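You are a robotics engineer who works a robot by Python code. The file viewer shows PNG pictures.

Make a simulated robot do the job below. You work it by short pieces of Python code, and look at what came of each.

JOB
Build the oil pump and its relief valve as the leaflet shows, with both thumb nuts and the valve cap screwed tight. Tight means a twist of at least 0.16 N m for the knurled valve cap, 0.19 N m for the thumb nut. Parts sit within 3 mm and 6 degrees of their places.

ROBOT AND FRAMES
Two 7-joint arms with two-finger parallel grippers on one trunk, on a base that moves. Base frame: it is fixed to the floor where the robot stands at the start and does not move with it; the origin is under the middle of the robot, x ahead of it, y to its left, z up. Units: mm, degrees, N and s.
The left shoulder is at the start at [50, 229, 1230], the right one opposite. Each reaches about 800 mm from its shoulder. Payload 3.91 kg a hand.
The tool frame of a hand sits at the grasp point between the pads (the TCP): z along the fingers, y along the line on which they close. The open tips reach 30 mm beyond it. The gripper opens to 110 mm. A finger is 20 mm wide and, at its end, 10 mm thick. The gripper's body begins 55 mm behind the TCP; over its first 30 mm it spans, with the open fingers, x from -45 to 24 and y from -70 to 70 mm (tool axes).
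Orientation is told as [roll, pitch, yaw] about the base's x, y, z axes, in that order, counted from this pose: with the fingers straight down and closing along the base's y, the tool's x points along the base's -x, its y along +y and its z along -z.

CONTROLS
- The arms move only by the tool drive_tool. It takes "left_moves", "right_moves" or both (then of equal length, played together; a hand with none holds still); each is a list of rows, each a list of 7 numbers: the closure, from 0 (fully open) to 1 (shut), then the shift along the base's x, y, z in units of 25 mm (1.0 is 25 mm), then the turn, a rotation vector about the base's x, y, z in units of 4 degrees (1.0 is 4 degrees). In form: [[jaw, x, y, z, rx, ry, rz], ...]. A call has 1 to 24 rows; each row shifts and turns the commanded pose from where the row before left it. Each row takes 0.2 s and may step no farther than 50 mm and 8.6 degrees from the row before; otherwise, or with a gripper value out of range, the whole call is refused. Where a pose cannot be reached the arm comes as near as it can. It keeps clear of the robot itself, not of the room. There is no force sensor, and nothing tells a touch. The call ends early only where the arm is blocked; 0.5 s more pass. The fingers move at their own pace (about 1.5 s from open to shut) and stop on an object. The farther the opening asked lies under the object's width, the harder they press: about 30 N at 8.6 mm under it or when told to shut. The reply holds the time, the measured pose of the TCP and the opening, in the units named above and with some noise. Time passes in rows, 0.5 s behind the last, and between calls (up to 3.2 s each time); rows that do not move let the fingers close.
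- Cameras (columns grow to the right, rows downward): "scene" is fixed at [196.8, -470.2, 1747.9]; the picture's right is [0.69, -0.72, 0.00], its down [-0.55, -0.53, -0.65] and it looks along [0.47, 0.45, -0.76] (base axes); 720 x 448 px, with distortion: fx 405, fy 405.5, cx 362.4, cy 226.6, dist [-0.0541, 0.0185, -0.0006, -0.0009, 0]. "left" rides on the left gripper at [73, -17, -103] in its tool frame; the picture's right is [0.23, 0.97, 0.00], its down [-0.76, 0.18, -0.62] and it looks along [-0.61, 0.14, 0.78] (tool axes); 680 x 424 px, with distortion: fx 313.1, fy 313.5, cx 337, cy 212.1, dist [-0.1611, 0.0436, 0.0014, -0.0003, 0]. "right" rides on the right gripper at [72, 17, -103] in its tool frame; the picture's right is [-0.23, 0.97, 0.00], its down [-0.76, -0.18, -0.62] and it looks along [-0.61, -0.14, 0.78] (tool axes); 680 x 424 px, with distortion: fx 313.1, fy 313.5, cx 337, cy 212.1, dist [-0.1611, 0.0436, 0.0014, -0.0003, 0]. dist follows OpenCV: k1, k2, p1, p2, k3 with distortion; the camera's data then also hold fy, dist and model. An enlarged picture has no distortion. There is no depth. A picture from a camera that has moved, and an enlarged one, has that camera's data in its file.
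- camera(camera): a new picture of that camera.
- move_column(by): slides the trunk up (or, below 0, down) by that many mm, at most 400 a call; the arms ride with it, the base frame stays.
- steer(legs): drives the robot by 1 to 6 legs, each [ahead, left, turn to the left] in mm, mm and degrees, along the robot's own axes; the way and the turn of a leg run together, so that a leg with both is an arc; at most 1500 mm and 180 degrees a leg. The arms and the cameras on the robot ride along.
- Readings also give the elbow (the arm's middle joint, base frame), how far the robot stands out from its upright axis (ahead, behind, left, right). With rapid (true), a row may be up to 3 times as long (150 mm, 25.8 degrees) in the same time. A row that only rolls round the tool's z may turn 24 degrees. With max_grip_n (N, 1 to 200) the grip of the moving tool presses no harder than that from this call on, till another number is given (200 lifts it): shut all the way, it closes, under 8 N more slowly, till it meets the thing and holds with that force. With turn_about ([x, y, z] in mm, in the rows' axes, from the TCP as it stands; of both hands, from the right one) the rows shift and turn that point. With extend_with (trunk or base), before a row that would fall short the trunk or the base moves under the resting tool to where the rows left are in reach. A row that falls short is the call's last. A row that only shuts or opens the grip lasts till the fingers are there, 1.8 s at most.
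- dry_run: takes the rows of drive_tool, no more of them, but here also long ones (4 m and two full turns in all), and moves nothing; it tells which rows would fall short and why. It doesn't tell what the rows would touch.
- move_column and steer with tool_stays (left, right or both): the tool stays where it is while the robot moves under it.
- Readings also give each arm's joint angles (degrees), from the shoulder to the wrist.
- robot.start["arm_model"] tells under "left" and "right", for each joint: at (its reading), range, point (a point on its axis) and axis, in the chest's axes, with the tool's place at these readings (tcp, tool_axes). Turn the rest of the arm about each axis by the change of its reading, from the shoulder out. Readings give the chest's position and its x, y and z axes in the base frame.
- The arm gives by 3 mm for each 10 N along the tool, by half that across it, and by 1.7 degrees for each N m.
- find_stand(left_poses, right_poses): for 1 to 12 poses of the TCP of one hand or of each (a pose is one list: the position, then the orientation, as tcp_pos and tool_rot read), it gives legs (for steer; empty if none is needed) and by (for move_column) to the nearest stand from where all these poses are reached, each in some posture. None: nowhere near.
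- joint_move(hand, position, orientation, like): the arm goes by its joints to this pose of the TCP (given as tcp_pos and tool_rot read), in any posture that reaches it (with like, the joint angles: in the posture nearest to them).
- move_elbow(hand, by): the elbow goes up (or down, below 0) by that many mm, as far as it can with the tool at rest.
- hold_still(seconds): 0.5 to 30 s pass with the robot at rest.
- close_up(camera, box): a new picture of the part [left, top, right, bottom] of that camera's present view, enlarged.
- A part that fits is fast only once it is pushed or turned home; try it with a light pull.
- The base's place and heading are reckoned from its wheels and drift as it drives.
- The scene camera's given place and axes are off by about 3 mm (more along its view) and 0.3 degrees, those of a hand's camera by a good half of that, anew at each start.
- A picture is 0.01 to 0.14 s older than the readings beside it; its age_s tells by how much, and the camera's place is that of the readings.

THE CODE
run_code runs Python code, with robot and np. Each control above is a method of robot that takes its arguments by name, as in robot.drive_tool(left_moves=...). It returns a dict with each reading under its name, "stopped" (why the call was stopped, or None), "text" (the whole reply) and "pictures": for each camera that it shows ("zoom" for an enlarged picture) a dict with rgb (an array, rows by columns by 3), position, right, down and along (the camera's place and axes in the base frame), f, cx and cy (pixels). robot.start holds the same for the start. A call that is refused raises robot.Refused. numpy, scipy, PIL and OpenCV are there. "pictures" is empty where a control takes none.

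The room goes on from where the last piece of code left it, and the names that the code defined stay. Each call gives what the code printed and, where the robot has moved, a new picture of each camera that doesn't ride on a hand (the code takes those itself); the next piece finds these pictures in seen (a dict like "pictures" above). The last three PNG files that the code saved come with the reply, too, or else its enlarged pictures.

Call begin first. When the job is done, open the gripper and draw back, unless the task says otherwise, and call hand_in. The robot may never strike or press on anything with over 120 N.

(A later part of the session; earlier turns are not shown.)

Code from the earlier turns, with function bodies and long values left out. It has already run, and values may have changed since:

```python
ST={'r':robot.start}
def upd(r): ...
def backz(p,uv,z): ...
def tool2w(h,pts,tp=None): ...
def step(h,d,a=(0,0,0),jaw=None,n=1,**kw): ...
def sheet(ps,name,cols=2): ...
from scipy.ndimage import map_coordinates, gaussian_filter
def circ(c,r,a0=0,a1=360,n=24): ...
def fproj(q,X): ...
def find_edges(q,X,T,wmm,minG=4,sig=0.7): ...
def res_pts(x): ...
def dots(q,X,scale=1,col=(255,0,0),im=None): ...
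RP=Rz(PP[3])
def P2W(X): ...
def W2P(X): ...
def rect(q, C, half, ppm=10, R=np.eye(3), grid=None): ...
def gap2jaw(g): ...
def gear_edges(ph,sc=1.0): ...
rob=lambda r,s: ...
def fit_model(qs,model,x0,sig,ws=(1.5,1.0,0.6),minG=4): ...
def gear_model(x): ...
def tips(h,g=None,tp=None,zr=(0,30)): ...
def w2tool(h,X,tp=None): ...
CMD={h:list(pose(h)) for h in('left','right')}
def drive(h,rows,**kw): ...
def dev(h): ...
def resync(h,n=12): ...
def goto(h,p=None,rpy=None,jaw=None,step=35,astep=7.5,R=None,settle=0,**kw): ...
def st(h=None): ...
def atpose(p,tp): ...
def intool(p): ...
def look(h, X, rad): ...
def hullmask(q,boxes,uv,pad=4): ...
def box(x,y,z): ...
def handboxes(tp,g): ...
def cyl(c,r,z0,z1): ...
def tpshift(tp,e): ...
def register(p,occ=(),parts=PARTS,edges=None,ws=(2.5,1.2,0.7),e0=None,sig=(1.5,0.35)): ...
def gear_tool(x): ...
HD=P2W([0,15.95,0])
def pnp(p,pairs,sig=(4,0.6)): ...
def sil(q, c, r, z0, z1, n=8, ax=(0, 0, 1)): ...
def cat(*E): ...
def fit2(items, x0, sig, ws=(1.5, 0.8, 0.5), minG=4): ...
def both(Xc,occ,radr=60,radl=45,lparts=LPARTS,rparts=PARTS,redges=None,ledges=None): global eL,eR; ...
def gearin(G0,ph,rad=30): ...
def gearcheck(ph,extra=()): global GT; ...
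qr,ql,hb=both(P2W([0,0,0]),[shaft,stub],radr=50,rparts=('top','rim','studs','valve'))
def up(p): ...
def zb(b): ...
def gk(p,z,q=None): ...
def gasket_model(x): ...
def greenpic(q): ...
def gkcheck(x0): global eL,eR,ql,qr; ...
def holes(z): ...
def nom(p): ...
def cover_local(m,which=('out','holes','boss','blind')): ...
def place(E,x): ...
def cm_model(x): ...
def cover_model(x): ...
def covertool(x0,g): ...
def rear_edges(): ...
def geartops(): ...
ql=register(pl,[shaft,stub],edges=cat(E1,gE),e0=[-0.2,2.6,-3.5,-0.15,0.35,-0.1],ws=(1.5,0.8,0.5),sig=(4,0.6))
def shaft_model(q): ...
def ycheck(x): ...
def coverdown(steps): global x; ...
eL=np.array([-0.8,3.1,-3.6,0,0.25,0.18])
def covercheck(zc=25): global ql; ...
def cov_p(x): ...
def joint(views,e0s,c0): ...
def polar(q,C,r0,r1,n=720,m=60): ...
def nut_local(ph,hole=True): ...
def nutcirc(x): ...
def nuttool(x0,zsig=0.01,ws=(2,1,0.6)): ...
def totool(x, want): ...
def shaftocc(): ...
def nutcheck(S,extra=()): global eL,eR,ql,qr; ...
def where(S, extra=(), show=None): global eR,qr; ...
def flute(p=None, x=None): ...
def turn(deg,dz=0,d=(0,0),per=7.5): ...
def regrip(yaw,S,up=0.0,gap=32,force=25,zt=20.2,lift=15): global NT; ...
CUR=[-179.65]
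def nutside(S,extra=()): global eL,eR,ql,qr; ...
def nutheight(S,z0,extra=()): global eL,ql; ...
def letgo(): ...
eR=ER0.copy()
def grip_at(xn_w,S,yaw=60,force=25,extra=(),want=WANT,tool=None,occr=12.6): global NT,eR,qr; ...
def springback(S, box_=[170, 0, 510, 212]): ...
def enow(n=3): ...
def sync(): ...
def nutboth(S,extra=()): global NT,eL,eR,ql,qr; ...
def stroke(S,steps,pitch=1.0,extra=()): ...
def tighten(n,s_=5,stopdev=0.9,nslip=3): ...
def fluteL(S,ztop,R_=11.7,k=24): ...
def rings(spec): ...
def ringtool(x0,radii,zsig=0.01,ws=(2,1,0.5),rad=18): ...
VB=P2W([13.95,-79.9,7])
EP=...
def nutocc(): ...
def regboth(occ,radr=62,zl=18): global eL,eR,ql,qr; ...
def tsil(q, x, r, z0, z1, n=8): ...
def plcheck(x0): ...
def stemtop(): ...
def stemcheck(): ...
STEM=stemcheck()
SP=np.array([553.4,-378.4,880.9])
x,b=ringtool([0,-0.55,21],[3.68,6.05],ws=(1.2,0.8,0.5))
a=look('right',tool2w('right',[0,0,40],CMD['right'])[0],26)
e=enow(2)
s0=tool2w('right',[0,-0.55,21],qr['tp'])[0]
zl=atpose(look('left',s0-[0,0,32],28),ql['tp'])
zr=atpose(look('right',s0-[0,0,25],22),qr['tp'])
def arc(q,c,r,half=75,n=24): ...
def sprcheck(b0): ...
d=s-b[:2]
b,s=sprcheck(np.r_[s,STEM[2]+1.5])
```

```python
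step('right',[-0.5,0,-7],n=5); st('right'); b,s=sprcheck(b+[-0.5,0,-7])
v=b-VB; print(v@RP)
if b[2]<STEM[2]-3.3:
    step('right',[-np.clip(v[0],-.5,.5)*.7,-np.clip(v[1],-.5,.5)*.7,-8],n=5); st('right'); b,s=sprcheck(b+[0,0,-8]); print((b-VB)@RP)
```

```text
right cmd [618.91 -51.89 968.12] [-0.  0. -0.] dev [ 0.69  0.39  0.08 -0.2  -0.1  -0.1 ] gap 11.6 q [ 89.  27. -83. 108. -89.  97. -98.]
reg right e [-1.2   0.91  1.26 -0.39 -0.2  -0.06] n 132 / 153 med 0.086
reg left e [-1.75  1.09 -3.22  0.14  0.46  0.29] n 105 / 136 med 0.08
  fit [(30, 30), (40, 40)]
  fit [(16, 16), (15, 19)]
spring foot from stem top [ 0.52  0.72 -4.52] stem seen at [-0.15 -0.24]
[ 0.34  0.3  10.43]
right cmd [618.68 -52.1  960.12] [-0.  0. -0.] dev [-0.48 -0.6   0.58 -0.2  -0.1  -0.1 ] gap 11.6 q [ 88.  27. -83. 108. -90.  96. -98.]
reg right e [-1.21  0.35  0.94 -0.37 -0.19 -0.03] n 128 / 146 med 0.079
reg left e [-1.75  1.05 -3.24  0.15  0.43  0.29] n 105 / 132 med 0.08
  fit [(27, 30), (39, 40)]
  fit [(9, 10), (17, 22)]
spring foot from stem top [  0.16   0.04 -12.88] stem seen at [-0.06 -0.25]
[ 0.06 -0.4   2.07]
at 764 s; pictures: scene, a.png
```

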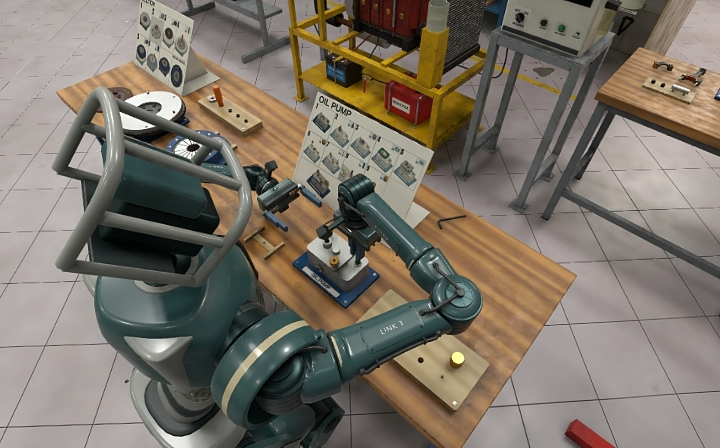

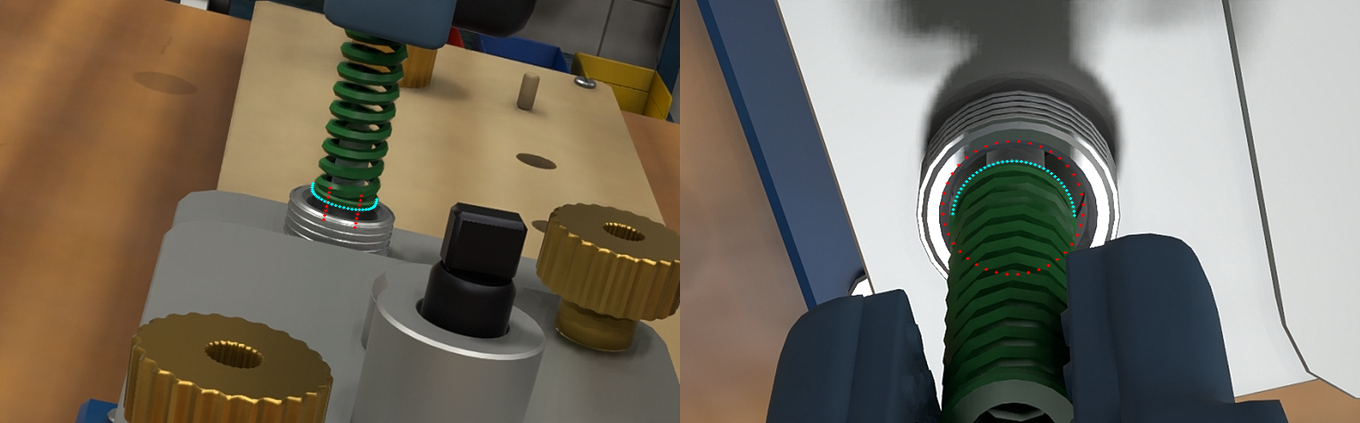

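```python
s0p=stemtop()
for i,dz in enumerate((6,8,8,6,3,2,1.5)):
    step('right',[0,0.3 if i==0 else 0,-dz],n=3); dv=dev('right'); hb=regboth([cyl(VB,7,895,940)]); tip=qr['tp'][0][2]-30-VB[2]; print(round(CMD['right'][0][2],1),'dev',dv[:3],'tips above boss',round(tip,1))
    if eR[2]>2.0 or tip<1.6: print('stop'); break
zl=look('left',VB+[0,0,6],24); sheet([s0p,stemtop(),zl],'a.png')
```

```text
reg right e [-1.32  0.04  1.51 -0.37 -0.11 -0.05] n 137 / 143 med 0.072
reg left e [-1.72  0.86 -3.39  0.12  0.43  0.29] n 98 / 127 med 0.091
954.1 dev [ 0.72 -1.1   0.48] tips above boss 30.5
reg right e [-1.63  0.53  1.35 -0.34 -0.16 -0.07] n 137 / 145 med 0.072
reg left e [-1.75  0.93 -3.33  0.13  0.41  0.28] n 96 / 123 med 0.08
946.1 dev [ 0.12  0.3  -0.12] tips above boss 22.3
reg right e [-1.61  0.45  0.99 -0.34 -0.02 -0.06] n 132 / 144 med 0.079
reg left e [-1.69  0.91 -3.31  0.14  0.4   0.26] n 101 / 127 med 0.073
938.1 dev [ 0.12 -0.4  -0.12] tips above boss 13.9
reg right e [-1.38  0.48  0.59 -0.31 -0.09 -0.08] n 129 / 140 med 0.081
reg left e [-1.73  0.9  -3.36  0.12  0.42  0.28] n 103 / 127 med 0.079
932.1 dev [-1.28 -0.1  -0.52] tips above boss 7.5
reg right e [-1.33  0.47  0.88 -0.32 -0.05 -0.06] n 130 / 142 med 0.082
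reg left e [-1.75  0.86 -3.45  0.1   0.45  0.29] n 98 / 122 med 0.082
929.1 dev [ 0.32 -0.1  -0.02] tips above boss 4.8
reg right e [-1.23  0.52  1.33 -0.32 -0.07 -0.07] n 131 / 143 med 0.079
reg left e [-1.8   1.04 -3.23  0.14  0.44  0.29] n 95 / 123 med 0.08
927.1 dev [-0.98  0.5   1.08] tips above boss 3.3
reg right e [-1.27  0.49  2.82 -0.27 -0.12 -0.04] n 129 / 143 med 0.074
reg left e [-1.93  0.91 -3.29  0.11  0.43  0.28] n 100 / 122 med 0.071
925.6 dev [-0.98  0.4   2.58] tips above boss 3.3
stop
at 770 s; pictures: scene, a.png
```

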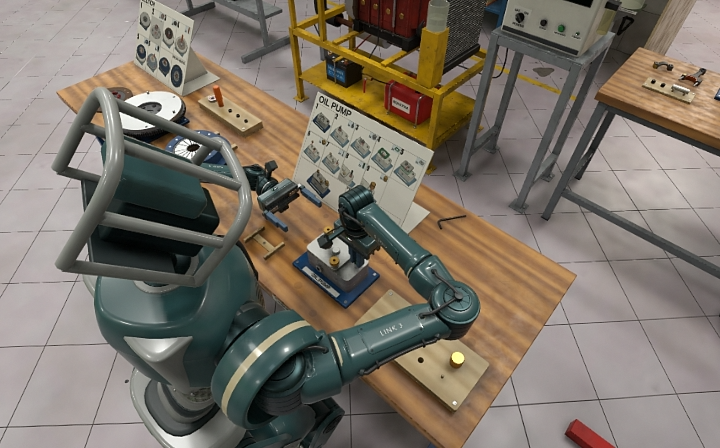

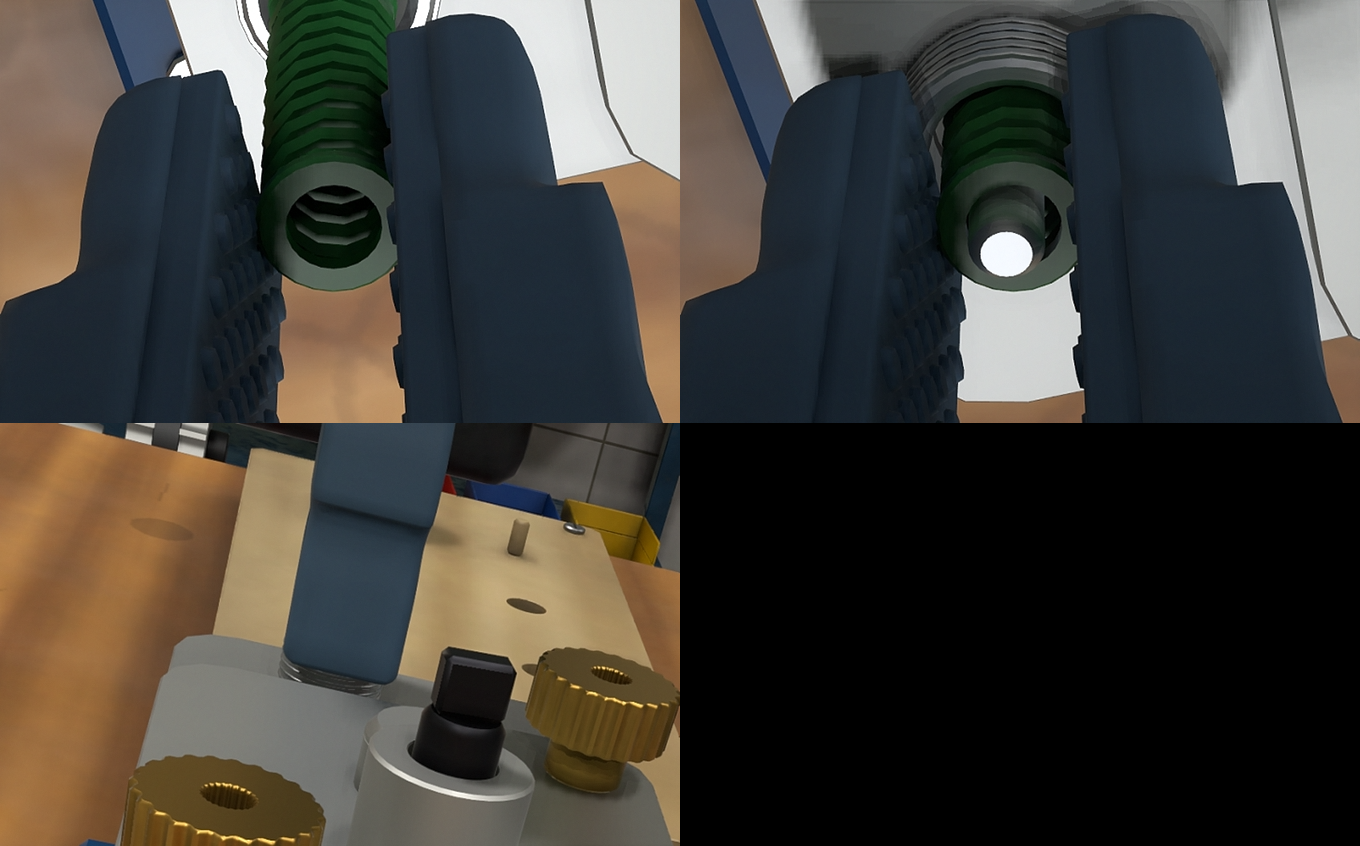

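```python
step('right',[0,0,1.6]); step('right',[0,0,0],jaw=gap2jaw(24)); step('right',[0,0,0],n=2); step('right',[0,0,35],n=5); st('right')
zl=look('left',VB+[0,0,6],18); zr=look('right',VB+[0,0,8],18)
CP=np.array([602.7,-381.0,866.1])
step('right',[0,0,25],n=2); r=upd(robot.move_elbow(hand='right',by=50))
goto('right',[600,-375,985],jaw=gap2jaw(46)); goto('right',[CP[0],CP[1]+0.5,925],step=15); sync(); goto('right',[CP[0],CP[1]+0.55,905],[0,0,0],step=8,settle=1); st('right')
def captool(x0,zsig=0.01,ws=(2,1,0.5)): return ringtool(x0,[13.6],zsig,ws,22)
WC=np.array([-0.2,-0.55,14.5])
e=enow(3); x,a=captool(w2tool('right',CP,tpshift(CMD['right'],e)))
step('right',totool(x,WC),n=5); st('right')
x,b=captool(WC); sheet([zl,zr,a,b],'a.png')
```

```text
right cmd [618.68 -51.8  962.22] [-0.  0. -0.] dev [-1.28 -0.1   0.38 -0.1  -0.1  -0.1 ] gap 23.7 q [ 88.  27. -83. 108. -90.  96. -98.]
resync right [-0.65  0.02  0.58 -0.1  -0.07 -0.1 ]
right cmd [ 602.7  -380.45  905.  ] [-0.  0. -0.] dev [-0.9   0.45 -0.7  -0.1   0.   -0.1 ] gap 45.8 q [  89.   81.  -96.  114.  -93.   84. -146.]
  fit [(30, 48)]
ring in tool [-0.62 -1.49 38.62]
right cmd [ 603.12 -381.39  880.88] [-0.  0. -0.] dev [-0.02  0.59 -0.28 -0.2  -0.1  -0.1 ] gap 45.8 q [  87.   81.  -99.  113.  -95.   80. -146.]
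  fit [(32, 47)]
ring in tool [-0.15 -0.21 14.5 ]
at 783 s; pictures: scene, a.png
```

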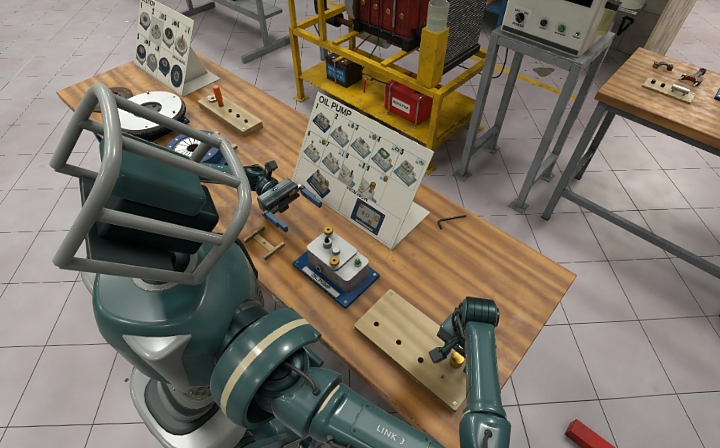

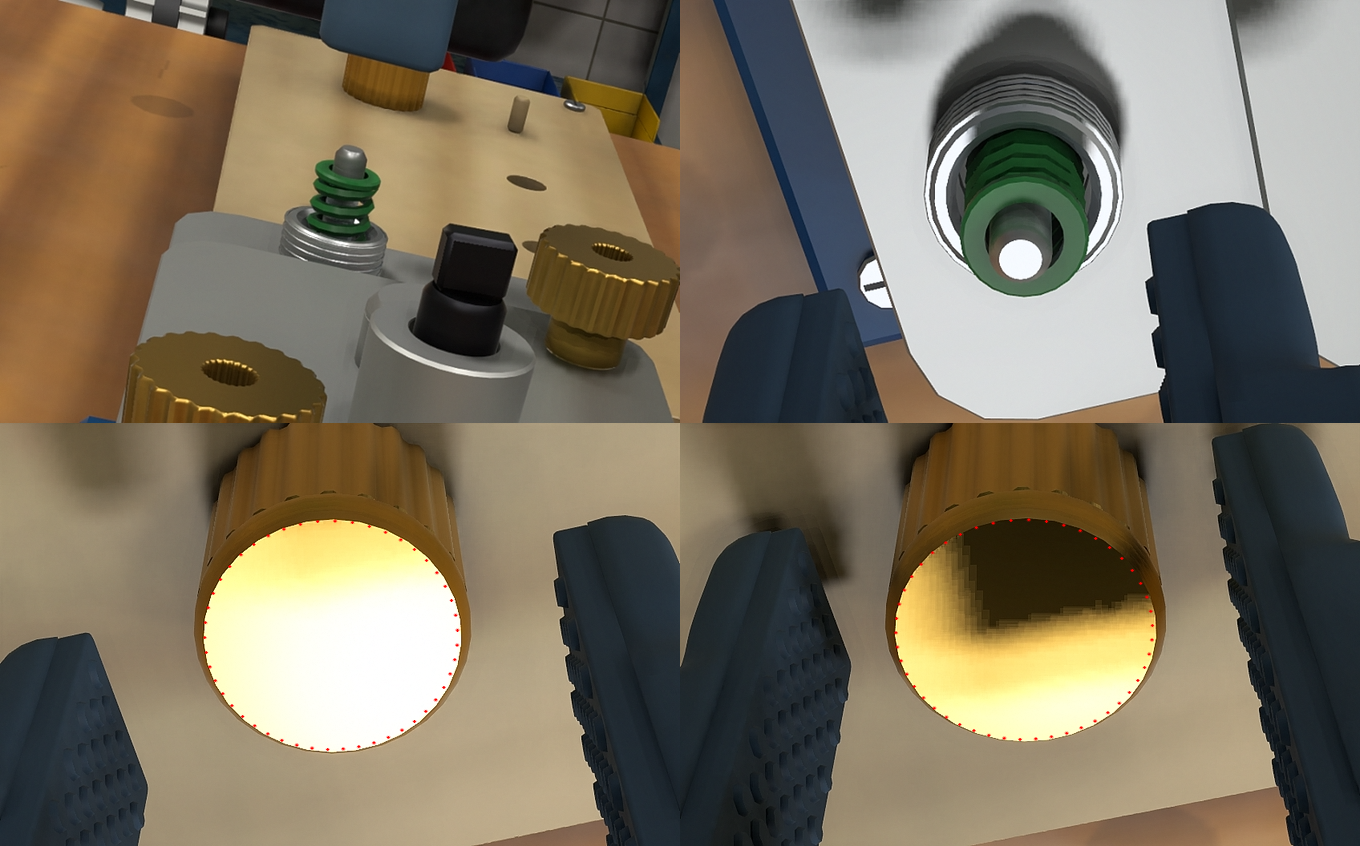

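```python
def captool(x0,zsig=0.01,ws=(2,1,0.5)): return ringtool(x0,[13.8],zsig,ws,22)
step('right',[0,0.3,0]); step('right',[0,0,0],jaw=1.0,max_grip_n=25); step('right',[0,0,0],n=2); st('right')
step('right',[0,0,20],n=5); step('right',[0,0,30],n=3); NT,a=captool(WC)
goto('right',[603,-375,995],step=20); goto('right',[VB[0]+1,VB[1],995],[0,0,55],step=25); CUR[0]=55; goto('right',[VB[0]+1,VB[1],957],step=8,settle=1); st('right')
def capcheck():
    global NT
    c0=tool2w('right',NT,tpshift(CMD['right'],enow(2)))[0]
    hb=regboth([cyl(c0,15.2,c0[2]-27,c0[2]),cyl(VB,7,895,911)],radr=70); c0=tool2w('right',NT,qr['tp'])[0]
    zl=atpose(look('left',c0-[0,0,22],24),ql['tp']); zr=atpose(look('right',c0-[0,0,8],26),qr['tp'])
    ml=lambda x: cat(circ(x,13.8,n=60),arc(zl,x-[0,0,27],14.3,80,30),sil(zl,x,14.6,x[2]-26,x[2]-18,6)); mr=lambda x: circ(x,13.8,n=60)
    x=fit2([(zl,ml,hb),(zr,mr,hb[4:])],c0,[1.5,1.5,1.5],ws=(1.5,0.8,0.5))
    print('cap top from boss top',(x-VB)@RP,'by right alone',(c0-VB)@RP,'in tool',w2tool('right',x,qr['tp']))
    sheet([dots(ql,ql['used']),dots(qr,qr['used']),dots(zl,ml(x)[0],1,(0,255,255),dots(zl,sil(zl,VB,10,VB[2]-5,VB[2]-1,4)[0])),dots(zr,mr(x)[0],1,(0,255,255))],'a.png'); return x
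xc=capcheck()
```

```text
right cmd [ 603.12 -381.09  880.88] [-0.  0. -0.] dev [-0.02  0.69 -0.28  0.2   0.2  -0.1 ] gap 29.1 q [  87.   81.  -98.  113.  -95.   80. -146.]
  fit [(48, 48)]
ring in tool [-0.38 -0.6  14.5 ]
right cmd [619.33 -52.34 957.  ] [ 0.  0. 55.] dev [ 0.37 -0.66 -2.7  -0.08  0.06  0.  ] gap 29.1 q [  93.   28.  -91.  108.  -88.   90. -153.]
reg right e [-0.72 -0.64 -0.44  0.05  0.35  0.17] n 83 / 89 med 0.044
reg left e [-1.69  0.89 -3.42  0.11  0.45  0.3 ] n 98 / 123 med 0.073
  fit [(30, 38), (43, 51)]
cap top from boss top [ 1.12 -0.33 46.11] by right alone [ 0.89 -0.68 46.89] in tool [-0.8  -0.59 15.28]
at 793 s; pictures: scene, a.png
```

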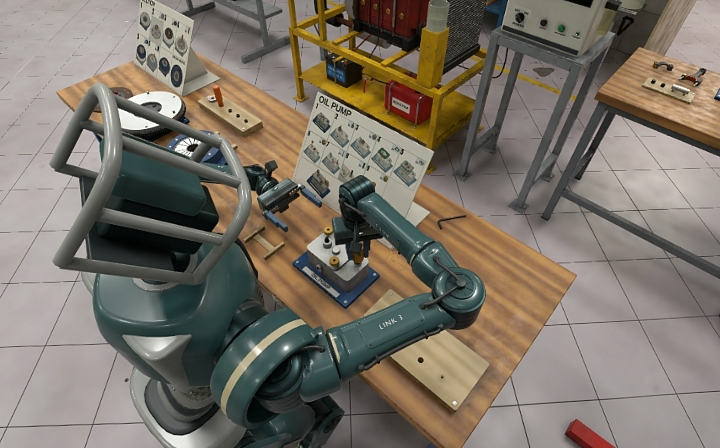

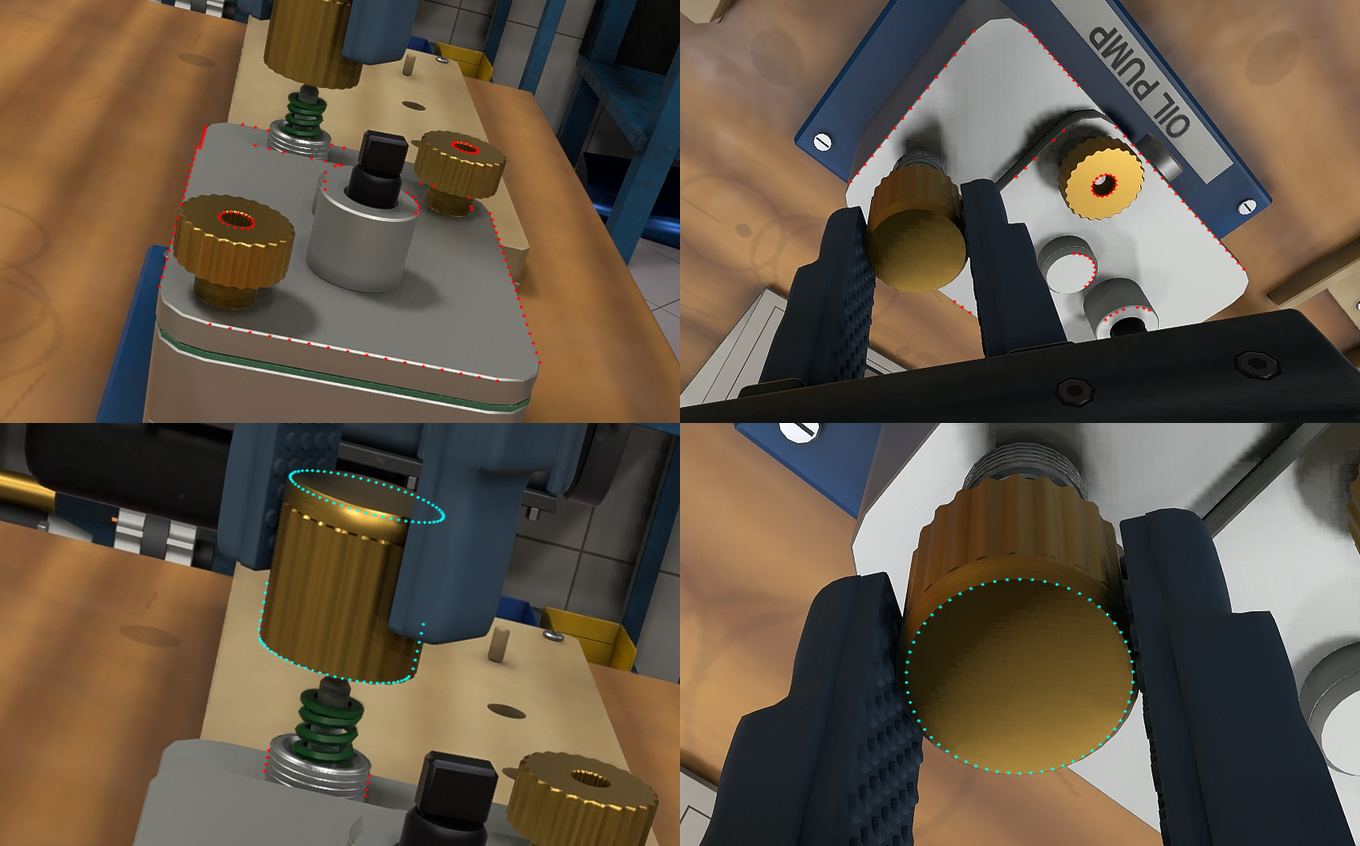

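```python
NT=np.array([-0.75,-0.6,15.2])
step('right',[-1.0,0.3,-17],n=6); st('right'); xc=capcheck(); v=xc-VB
if abs(v[:2]).max()<0.9:
    step('right',[-v[0]*.7,-v[1]*.7,-2.5],n=3); st('right'); xc=capcheck()
```

```text
right cmd [618.33 -52.04 940.  ] [ 0.  0. 55.] dev [ 0.37  0.24 -0.5  -0.08  0.06  0.  ] gap 29.1 q [  91.   27.  -92.  108.  -90.   89. -153.]
reg right e [-0.66 -0.05  0.69 -0.14  0.21  0.19] n 78 / 78 med 0.027
reg left e [-1.7   1.   -3.3   0.13  0.39  0.27] n 95 / 120 med 0.079
  fit [(24, 33), (48, 53)]
cap top from boss top [ 0.19  0.4  30.6 ] by right alone [ 0.21  0.48 30.33] in tool [-0.67 -0.63 14.93]
right cmd [618.2  -52.32 937.5 ] [ 0.  0. 55.] dev [-0.1  -0.18 -1.2  -0.08  0.06  0.  ] gap 29.1 q [  92.   27.  -93.  108.  -89.   88. -153.]
reg right e [-0.5   0.17  0.66 -0.16  0.22  0.2 ] n 77 / 79 med 0.031
reg left e [-1.76  1.05 -3.21  0.14  0.46  0.29] n 86 / 114 med 0.072
  fit [(26, 36), (48, 53)]
cap top from boss top [ 0.23  0.32 28.08] by right alone [ 0.25  0.41 27.8 ] in tool [-0.67 -0.64 14.92]
at 795 s; pictures: scene, a.png
```

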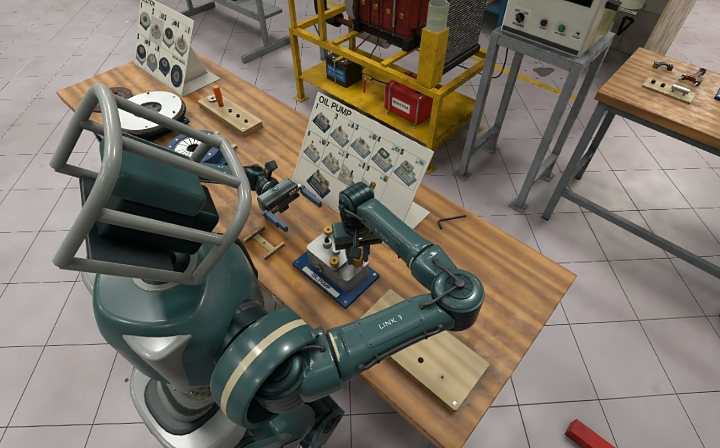

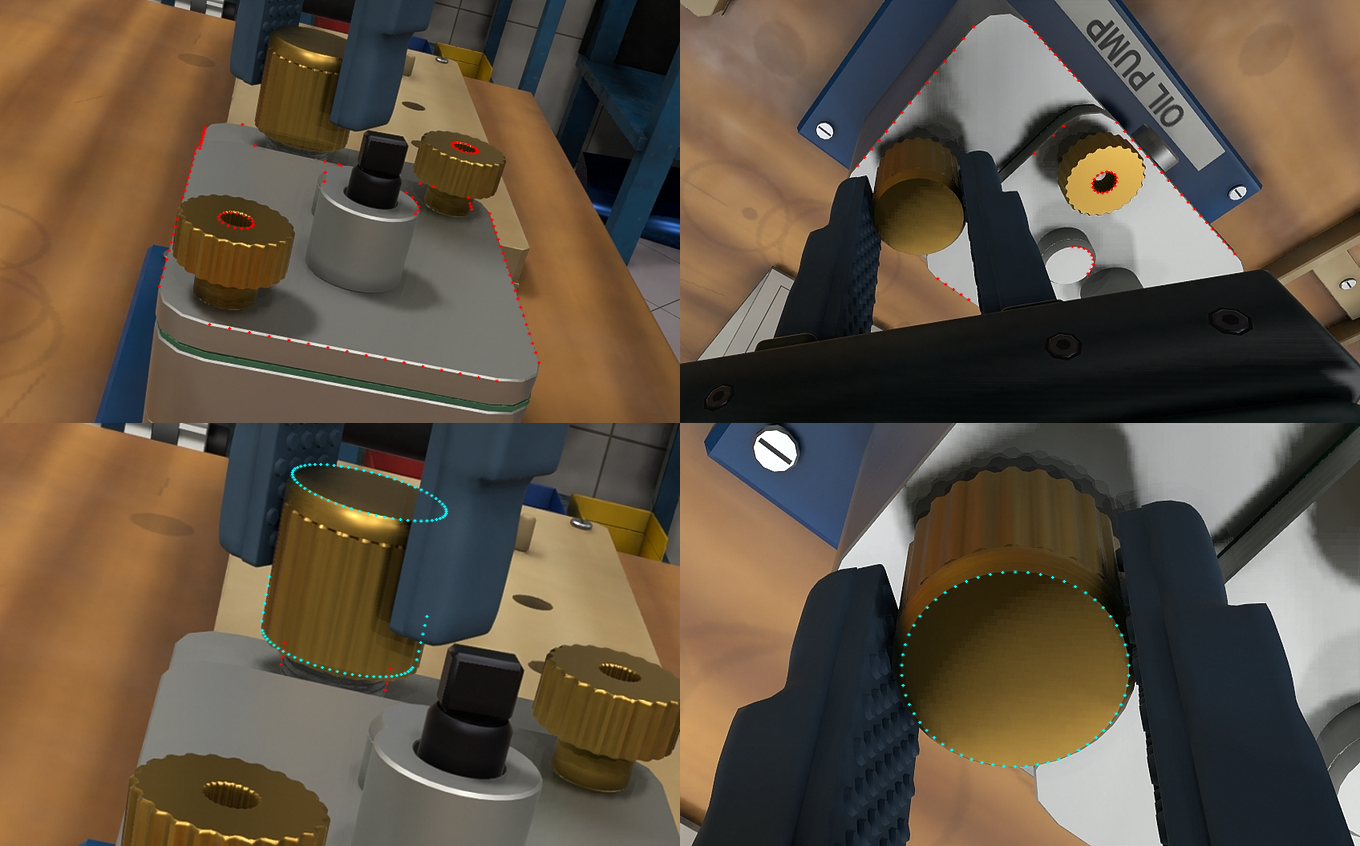

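```python
NT=np.array([-0.67,-0.63,14.95])
for i in range(6):
    z0=xc[2]; step('right',[-0.15 if i==0 else 0,-0.2 if i==0 else 0,-1.5],n=2); xc=capcheck()
    if eR[2]>2.0: print('stopped'); break
st('right')
```

```text
reg right e [-0.34  0.26  0.2  -0.26  0.04  0.15] n 71 / 75 med 0.026
reg left e [-1.66  1.26 -3.27  0.15  0.33  0.29] n 90 / 108 med 0.064
  fit [(30, 46), (46, 50)]
cap top from boss top [ 0.44  0.42 25.73] by right alone [ 0.28  0.19 26.09] in tool [-0.95 -0.62 15.31]
reg right e [-0.18  0.31  1.44 -0.19  0.11  0.18] n 74 / 75 med 0.029
reg left e [-1.68  1.2  -3.41  0.1   0.5   0.31] n 85 / 111 med 0.081
  fit [(34, 46), (45, 49)]
cap top from boss top [ 0.54  0.45 25.58] by right alone [ 0.43  0.26 25.83] in tool [-0.89 -0.61 15.2 ]
reg right e [-0.21  0.25  2.82 -0.05  0.11  0.18] n 71 / 73 med 0.022
reg left e [-1.79  1.15 -3.33  0.14  0.37  0.29] n 91 / 113 med 0.077
  fit [(31, 43), (44, 50)]
cap top from boss top [ 0.5   0.36 25.55] by right alone [ 0.39  0.23 25.71] in tool [-0.84 -0.64 15.11]
stopped
right cmd [618.05 -52.52 933.  ] [ 0.  0. 55.] dev [ 1.25 -0.38  2.2   0.02 -0.14 -0.  ] gap 29.0 q [  91.   28.  -93.  108.  -90.   87. -153.]
at 797 s; pictures: scene, a.png
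```

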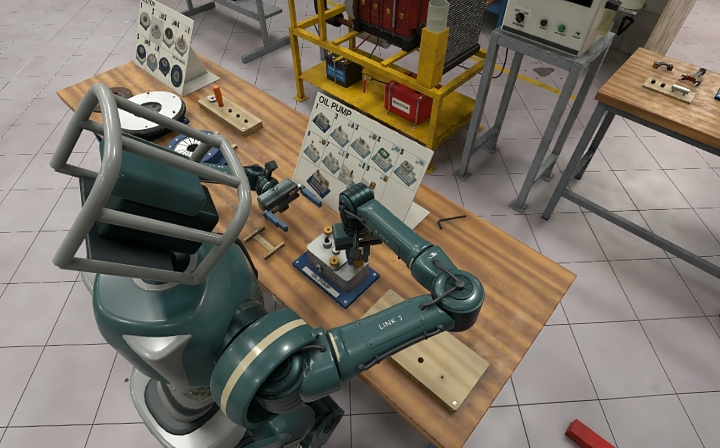

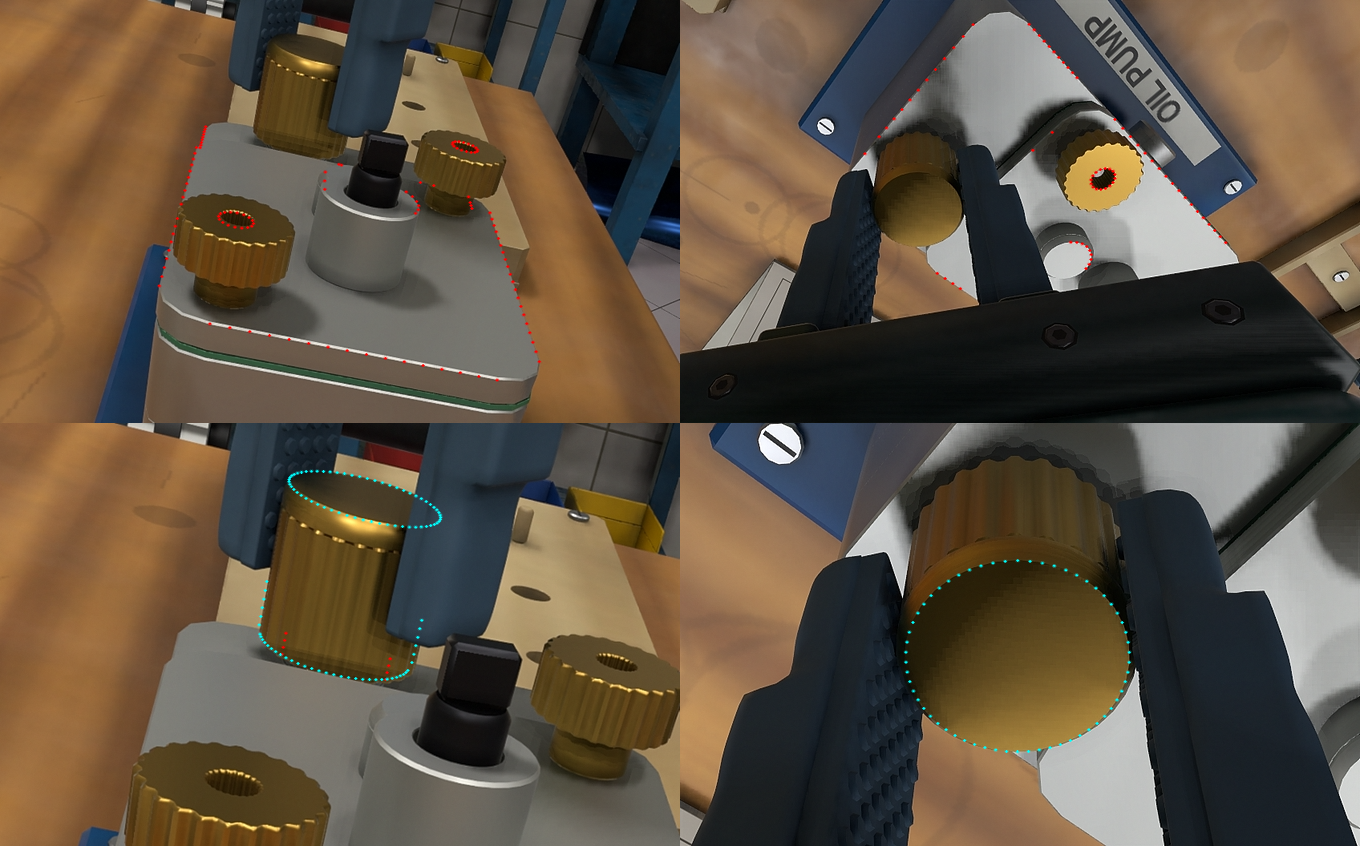

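```python
def capprof():
    q=intool(look('right',tool2w('right',NT+[0,0,8],CMD['right'])[0],22)); a=np.radians(13+np.arange(-42,42,0.25)); prof=0
    for dz in range(7,19,1):
        uv=fproj(q,np.c_[NT[0]+14.5*np.cos(a),NT[1]+14.5*np.sin(a),np.full(len(a),NT[2]+dz)])[0]; prof=prof+map_coordinates(q['sm'].mean(2),[uv[:,1],uv[:,0]],order=1)/12
    prof=np.log(prof+5); prof=(prof-np.polyval(np.polyfit(a,prof,3),a))*np.hanning(len(a)); return a,prof
a_,pf=capprof(); sp={k:abs((pf*np.exp(1j*k*a_)).sum()) for k in range(14,44)}; KF=max(sp,key=sp.get); print({k:round(float(v),1) for k,v in sp.items()},KF)
def capflute():
    a,pf=capprof(); z=(pf*np.exp(1j*KF*a)).sum(); return round(float(np.degrees(np.angle(z))/KF%(360/KF)),2),round(float(abs(z)),1)
def capstroke(steps,pitch=1.5,stop=True):
    f0=capflute()[0]; P_=360/KF
    for s_ in steps:
        turn(-s_,-pitch*s_/360); CUR[0]-=s_; f=capflute(); dv=dev('right'); slip=(f[0]-f0+P_*0.7)%P_-P_*0.7; f0=f[0]
        print('  yaw',round(CUR[0],1),'dev',dv,'flute',f,'slip',round(slip,2),'gap',ST['r']['right_finger_gap'])
        if stop and dv[5]>0.5: print('RESISTANCE'); return True
    return False
def capletgo():
    step('right',[0,0,0],jaw=gap2jaw(38)); step('right',[0,0,0],n=2); step('right',[0,0,40],n=4)
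def capheight(z0):
    global eL,ql
    pl=look('left',P2W([5,0,18]),50); hb=handboxes(tpshift(CMD['right'],enow(2)),38)
    ql=register(pl,[cyl(VB,15.2,888,VB[2]+z0)]+hb+[cyl(HD,6.5,916,931),cyl(HD,10.5,897,912)],edges=EP,e0=eL,ws=(2,1,0.6),sig=(4,0.6)); eL=ql['e']
    zl=atpose(look('left',VB+[0,0,10],22),ql['tp']); m=lambda x: circ(x,13.8,n=80)
    x=fit2([(zl,m,[])],VB+[0,0,z0],[0.4,0.01,1],ws=(1.0,0.6,0.4)); print('CAP top from boss top',(x-VB)@RP); sheet([dots(zl,m(x)[0]),zl],'a.png'); return x
step('right',[-0.2,-0.1,0.5]); hit=capstroke([40]*6); capletgo(); xc=capheight(24.6)
```

```text
{14: 2.3, 15: 3.2, 16: 4.2, 17: 5.0, 18: 5.7, 19: 6.3, 20: 6.5, 21: 6.5, 22: 6.2, 23: 5.6, 24: 4.7, 25: 3.7, 26: 2.9, 27: 2.6, 28: 2.7, 29: 3.0, 30: 3.2, 31: 3.0, 32: 2.7, 33: 2.1, 34: 1.5, 35: 1.0, 36: 0.5, 37: 0.4, 38: 0.4, 39: 0.6, 40: 0.6, 41: 0.7, 42: 0.9, 43: 1.0} 20
  yaw 15 dev [ 1.35 -0.18  1.67  0.15 -0.17  0.1 ] flute (14.76, 2.2) slip 1.59 gap 29.0
  yaw -25 dev [ 1.35  0.02  1.63  0.14 -0.18 -0.1 ] flute (12.25, 2.3) slip -2.51 gap 29.0
  yaw -65 dev [ 1.25  2.02  2.2   0.13 -0.27 -0.2 ] flute (11.21, 1.8) slip -1.04 gap 29.0
  yaw -105 dev [ 1.45  2.12  2.17 -0.05 -0.19 -0.1 ] flute (10.03, 2.7) slip -1.18 gap 29.0
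  yaw -145 dev [ 1.65  2.02  2.23 -0.11 -0.2  -0.2 ] flute (10.16, 3.3) slip 0.13 gap 29.0
  yaw -185 dev [ 1.65  1.82  2.2  -0.13 -0.29 -0.2 ] flute (10.28, 2.2) slip 0.12 gap 29.0
reg left e [-1.78  0.79 -3.54  0.03  0.5   0.3 ] n 88 / 110 med 0.075
  fit [(72, 73)]
CAP top from boss top [ 0.05 -0.   24.68]
at 809 s; pictures: scene, a.png
```

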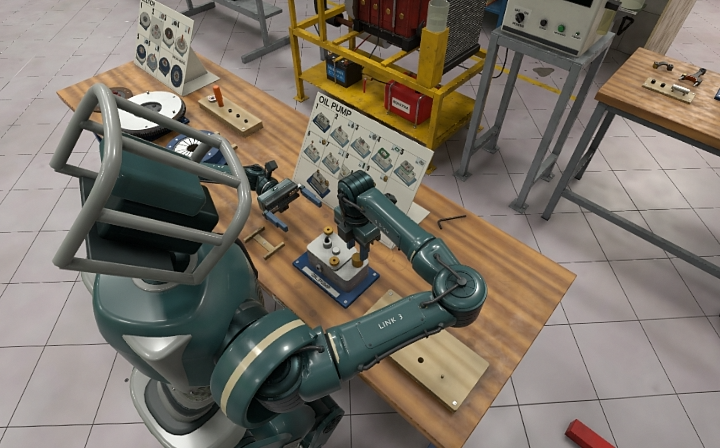

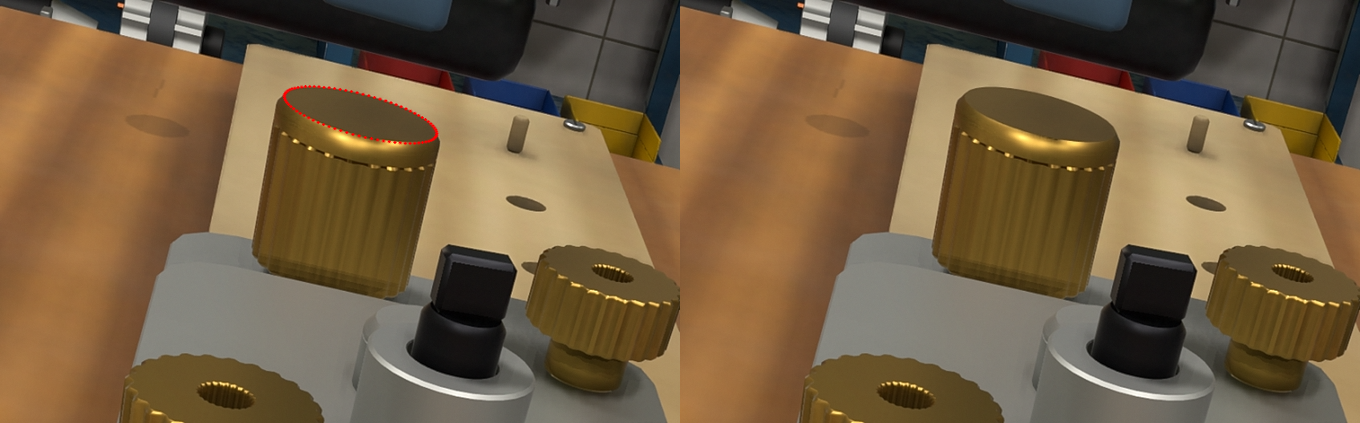

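```python
WC=np.array([-0.4,-0.58,15.0])
def capgrip(xw,yaw=55,force=25):
    global NT,eR
    turn(yaw-CUR[0]+3,per=8.4); turn(-3); CUR[0]=yaw
    e=enow(2)*[1,1,1,0,0,0]; d=xw-tool2w('right',WC+[0,0,4],tpshift(CMD['right'],e))[0]; step('right',d,n=max(2,int(abs(d[2])/8)))
    e=enow(3); pr=look('right',P2W([8,-45,8]),70)
    q=register(pr,[cyl(xw,15.2,888,xw[2]),cyl(HD,6.5,916,931)],edges=EP,e0=e,ws=(2.5,1.2,0.6),sig=(3,0.4)); eR=q['e']
    if np.abs(eR-e)[:3].max()>2.8: print('   fit doubted'); eR=e
    xt=w2tool('right',xw,tpshift(CMD['right'],eR)); x,a=captool(xt); d=totool(x,WC)
    step('right',d,n=2); step('right',[0,0,0],jaw=1.0,max_grip_n=force); step('right',[0,0,0],n=1); NT,a=captool(WC); st('right')
def caprim():
    q=intool(look('right',tool2w('right',NT+[0,0,12],CMD['right'])[0],22)); a=np.radians(13+np.arange(-50,50,0.5)); z=NT[2]+26.5
    X=np.c_[NT[0]+14.4*np.cos(a),NT[1]+14.4*np.sin(a),np.full(len(a),z)]; uv,n,ok=find_edges(q,X,np.c_[-np.sin(a),np.cos(a),0*a],1.0)
    W=backz(q,uv,z); r=np.linalg.norm(W[:,:2]-NT[:2],axis=1); return np.arctan2(W[:,1]-NT[1],W[:,0]-NT[0])[ok],r[ok]
def harm(a,r,k):
    c=np.linalg.lstsq(np.c_[np.ones(len(a)),np.cos(a),np.sin(a),np.cos(k*a),np.sin(k*a)],r,rcond=None)[0]; return np.degrees(np.arctan2(c[4],c[3]))/k%(360/k),np.hypot(c[3],c[4])
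capgrip(xc); a_,r_=caprim(); sp={k:round(float(harm(a_,r_,k)[1]),2) for k in range(18,40)}; KF=max(sp,key=sp.get); print(sp,KF)
def capflute():
    p,a=harm(*caprim(),KF); return round(float(p),2),round(float(a),2)
hit=capstroke([40]*6); capletgo(); xc=capheight(xc[2]-VB[2]-1)
```

```text
reg right e [-0.25 -0.23  0.55  0.04  0.28  0.23] n 68 / 70 med 0.03
  fit [(39, 44)]
ring in tool [-1.07 -1.91 19.69]
  fit [(36, 41)]
ring in tool [-0.31 -0.67 15.  ]
right cmd [618.44 -52.02 934.31] [ 0.  0. 55.] dev [-0.04  1.12  0.19 -0.22  0.03  0.1 ] gap 29.0 q [  88.   27.  -89.  108.  -92.   91. -153.]
{18: 0.0, 19: 0.07, 20: 0.11, 21: 0.09, 22: 0.01, 23: 0.13, 24: 0.29, 25: 0.33, 26: 0.23, 27: 0.09, 28: 0.04, 29: 0.11, 30: 0.12, 31: 0.06, 32: 0.02, 33: 0.07, 34: 0.08, 35: 0.04, 36: 0.03, 37: 0.07, 38: 0.06, 39: 0.02} 25
  yaw 15 dev [ 0.06  1.02  0.26 -0.08  0.29 -0.2 ] flute (11.81, 0.33) slip 0.07 gap 29.0
  yaw -25 dev [ 0.16  0.82  0.63  0.13  0.27 -0.3 ] flute (12.68, 0.29) slip 0.87 gap 29.2
  yaw -65 dev [-0.04  0.62  0.69  0.23  0.22  0.  ] flute (12.9, 0.33) slip 0.22 gap 29.2
  yaw -105 dev [-0.24  0.62  0.66  0.12  0.07 -0.1 ] flute (12.81, 0.26) slip -0.09 gap 29.2
  yaw -145 dev [-0.34  0.72  0.73  0.22  0.03 -0.2 ] flute (12.76, 0.26) slip -0.05 gap 29.2
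  yaw -185 dev [ 0.36  0.82  1.39  0.1  -0.01 -0.2 ] flute (12.76, 0.26) slip 0.0 gap 29.2
reg left e [-1.76  0.78 -3.75 -0.01  0.47  0.3 ] n 88 / 108 med 0.079
  fit [(70, 71)]
CAP top from boss top [ 0.04 -0.   23.76]
at 833 s; pictures: scene, a.png
```

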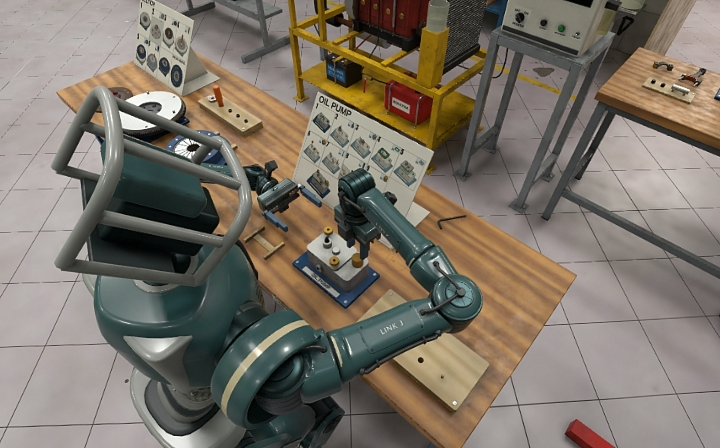

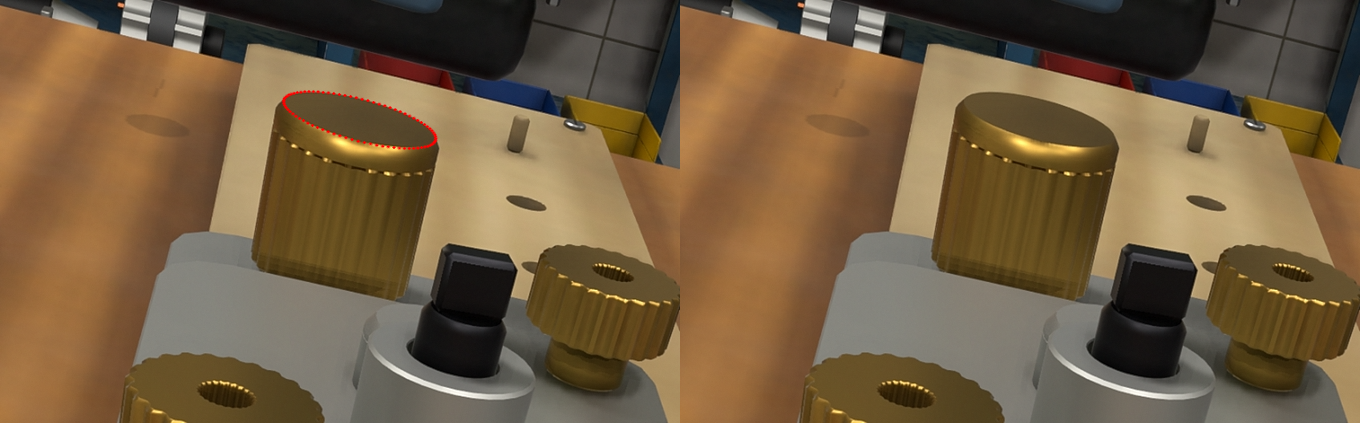

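```python
def capstroke(steps,pitch=1.5):
    f0=capflute()[0]; P_=360/KF; tot=0
    for s_ in steps:
        turn(-s_,-pitch*s_/360); CUR[0]-=s_; f=capflute(); dv=dev('right'); slip=(f[0]-f0+P_*0.7)%P_-P_*0.7; f0=f[0]; tot+=slip
        print('  yaw',round(CUR[0],1),'dev',dv,'flute',f,'slip',round(slip,2),'gap',ST['r']['right_finger_gap'])
        if dv[5]>0.45 or slip<-1.8 or tot<-3: print('RESISTANCE'); return True
    return False
for k in range(3):
    capgrip(xc); hit=capstroke([40]*6 if k<1 else [24]*10); capletgo(); xc=capheight(xc[2]-VB[2]-(0.5 if hit else 1))
    if hit: break
```

```text
reg right e [-1.03 -0.27  2.11  0.12  0.33  0.09] n 61 / 65 med 0.041
  fit [(40, 44)]
ring in tool [-2.58 -2.55 18.9 ]
  fit [(37, 41)]
ring in tool [-0.29 -0.63 15.  ]
right cmd [619.21 -52.   931.82] [ 0.  0. 55.] dev [ 0.59 -0.7   0.98 -0.02  0.14 -0.  ] gap 29.0 q [  83.   27.  -83.  108.  -95.   96. -153.]
  yaw 15 dev [ 0.69 -0.8   0.94  0.1   0.03 -0.2 ] flute (12.77, 0.34) slip 0.03 gap 29.0
  yaw -25 dev [ 0.69  0.2   1.51  0.04  0.09 -0.3 ] flute (12.59, 0.28) slip -0.18 gap 29.0
  yaw -65 dev [ 0.69  0.2   1.48  0.05  0.13 -0.5 ] flute (12.85, 0.32) slip 0.26 gap 29.0
  yaw -105 dev [ 0.49  0.1   1.44  0.12  0.07 -0.2 ] flute (12.7, 0.33) slip -0.15 gap 29.0
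  yaw -145 dev [ 0.49  0.3   1.51 -0.03  0.22 -0.4 ] flute (12.45, 0.27) slip -0.25 gap 29.0
  yaw -185 dev [ 0.79  0.3   3.18 -0.17  0.32 -0.6 ] flute (12.38, 0.33) slip -0.07 gap 29.0
reg left e [-1.62  1.03 -3.62  0.03  0.46  0.31] n 87 / 106 med 0.075
  fit [(70, 72)]
CAP top from boss top [ 0.01 -0.   22.73]
reg right e [-0.54  0.09  3.98  0.17  0.48 -0.46] n 67 / 70 med 0.054
  fit [(42, 45)]
ring in tool [-0.96 -1.41 19.99]
  fit [(37, 41)]
ring in tool [-1.35 -0.67 15.  ]
right cmd [618.79 -52.34 928.92] [ 0.  0. 55.] dev [-0.29 -0.86  3.78  0.12  0.16 -0.6 ] gap 28.8 q [  82.   27.  -83.  108.  -95.   96. -153.]
  yaw 31 dev [-0.49 -0.66  3.78  0.    0.   -0.4 ] flute (12.27, 0.33) slip 0.0 gap 28.8
  yaw 7 dev [-0.59 -0.46  3.78  0.17  0.22 -0.4 ] flute (12.26, 0.33) slip -0.01 gap 28.8
  yaw -17 dev [ 0.61 -0.86  2.78  0.19 -0.06 -0.5 ] flute (12.34, 0.28) slip 0.08 gap 28.8
  yaw -41 dev [ 0.71 -0.56  2.78  0.14  0.01 -0.5 ] flute (12.25, 0.33) slip -0.09 gap 28.8
  yaw -65 dev [ 0.91 -0.36  2.78  0.27 -0.1  -0.5 ] flute (12.36, 0.33) slip 0.11 gap 28.8
  yaw -89 dev [ 0.91 -0.06  2.38  0.4  -0.09 -0.5 ] flute (12.32, 0.29) slip -0.04 gap 28.8
  yaw -113 dev [ 1.21 -0.16  2.38  0.37 -0.16 -0.7 ] flute (12.23, 0.3) slip -0.09 gap 28.8
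  yaw -137 dev [ 1.51  0.74  2.78  0.07 -0.07 -0.5 ] flute (12.46, 0.28) slip 0.23 gap 28.8
  yaw -161 dev [ 1.61  0.44  2.78  0.06 -0.19 -0.3 ] flute (12.17, 0.32) slip -0.29 gap 28.8
  yaw -185 dev [ 1.61 -0.36  2.58 -0.01 -0.1  -0.6 ] flute (12.3, 0.34) slip 0.13 gap 28.8
reg left e [-1.76  0.89 -3.57  0.02  0.46  0.32] n 89 / 110 med 0.088
  fit [(71, 71)]
CAP top from boss top [ 0.06 -0.   21.72]
reg right e [-0.84  0.03  4.05  0.29  0.45 -0.02] n 60 / 64 med 0.031
  fit [(38, 42)]
ring in tool [-1.95 -2.62 18.59]
  fit [(35, 40)]
ring in tool [-0.73 -0.59 15.  ]
right cmd [619.04 -52.28 927.86] [ 0.  0. 55.] dev [-0.04 -0.92  4.24  0.03  0.22 -0.5 ] gap 28.9 q [  82.   27.  -82.  108.  -96.   96. -153.]
  yaw 31 dev [ 0.06  0.88  3.14  0.07  0.27 -0.4 ] flute (12.61, 0.33) slip 0.04 gap 28.9
  yaw 7 dev [ 0.06  1.08  3.14  0.    0.   -0.6 ] flute (12.68, 0.31) slip 0.07 gap 28.9
  yaw -17 dev [ 0.06  1.18  3.14  0.35  0.1  -0.2 ] flute (12.62, 0.33) slip -0.06 gap 28.9
  yaw -41 dev [ 0.16  1.38  3.14  0.41  0.17 -0.5 ] flute (12.81, 0.33) slip 0.19 gap 28.9
  yaw -65 dev [ 0.36  1.28  3.14  0.22 -0.01 -0.  ] flute (12.53, 0.33) slip -0.28 gap 29.1
  yaw -89 dev [ 1.66  0.48  3.84  0.3   0.1  -0.2 ] flute (5.04, 0.67) slip -7.49 gap 29.5
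RESISTANCE
reg left e [-1.78  0.98 -3.38  0.05  0.47  0.32] n 85 / 108 med 0.073
  fit [(69, 69)]
CAP top from boss top [ 0.05 -0.   21.2 ]
at 898 s; pictures: scene, a.png
```

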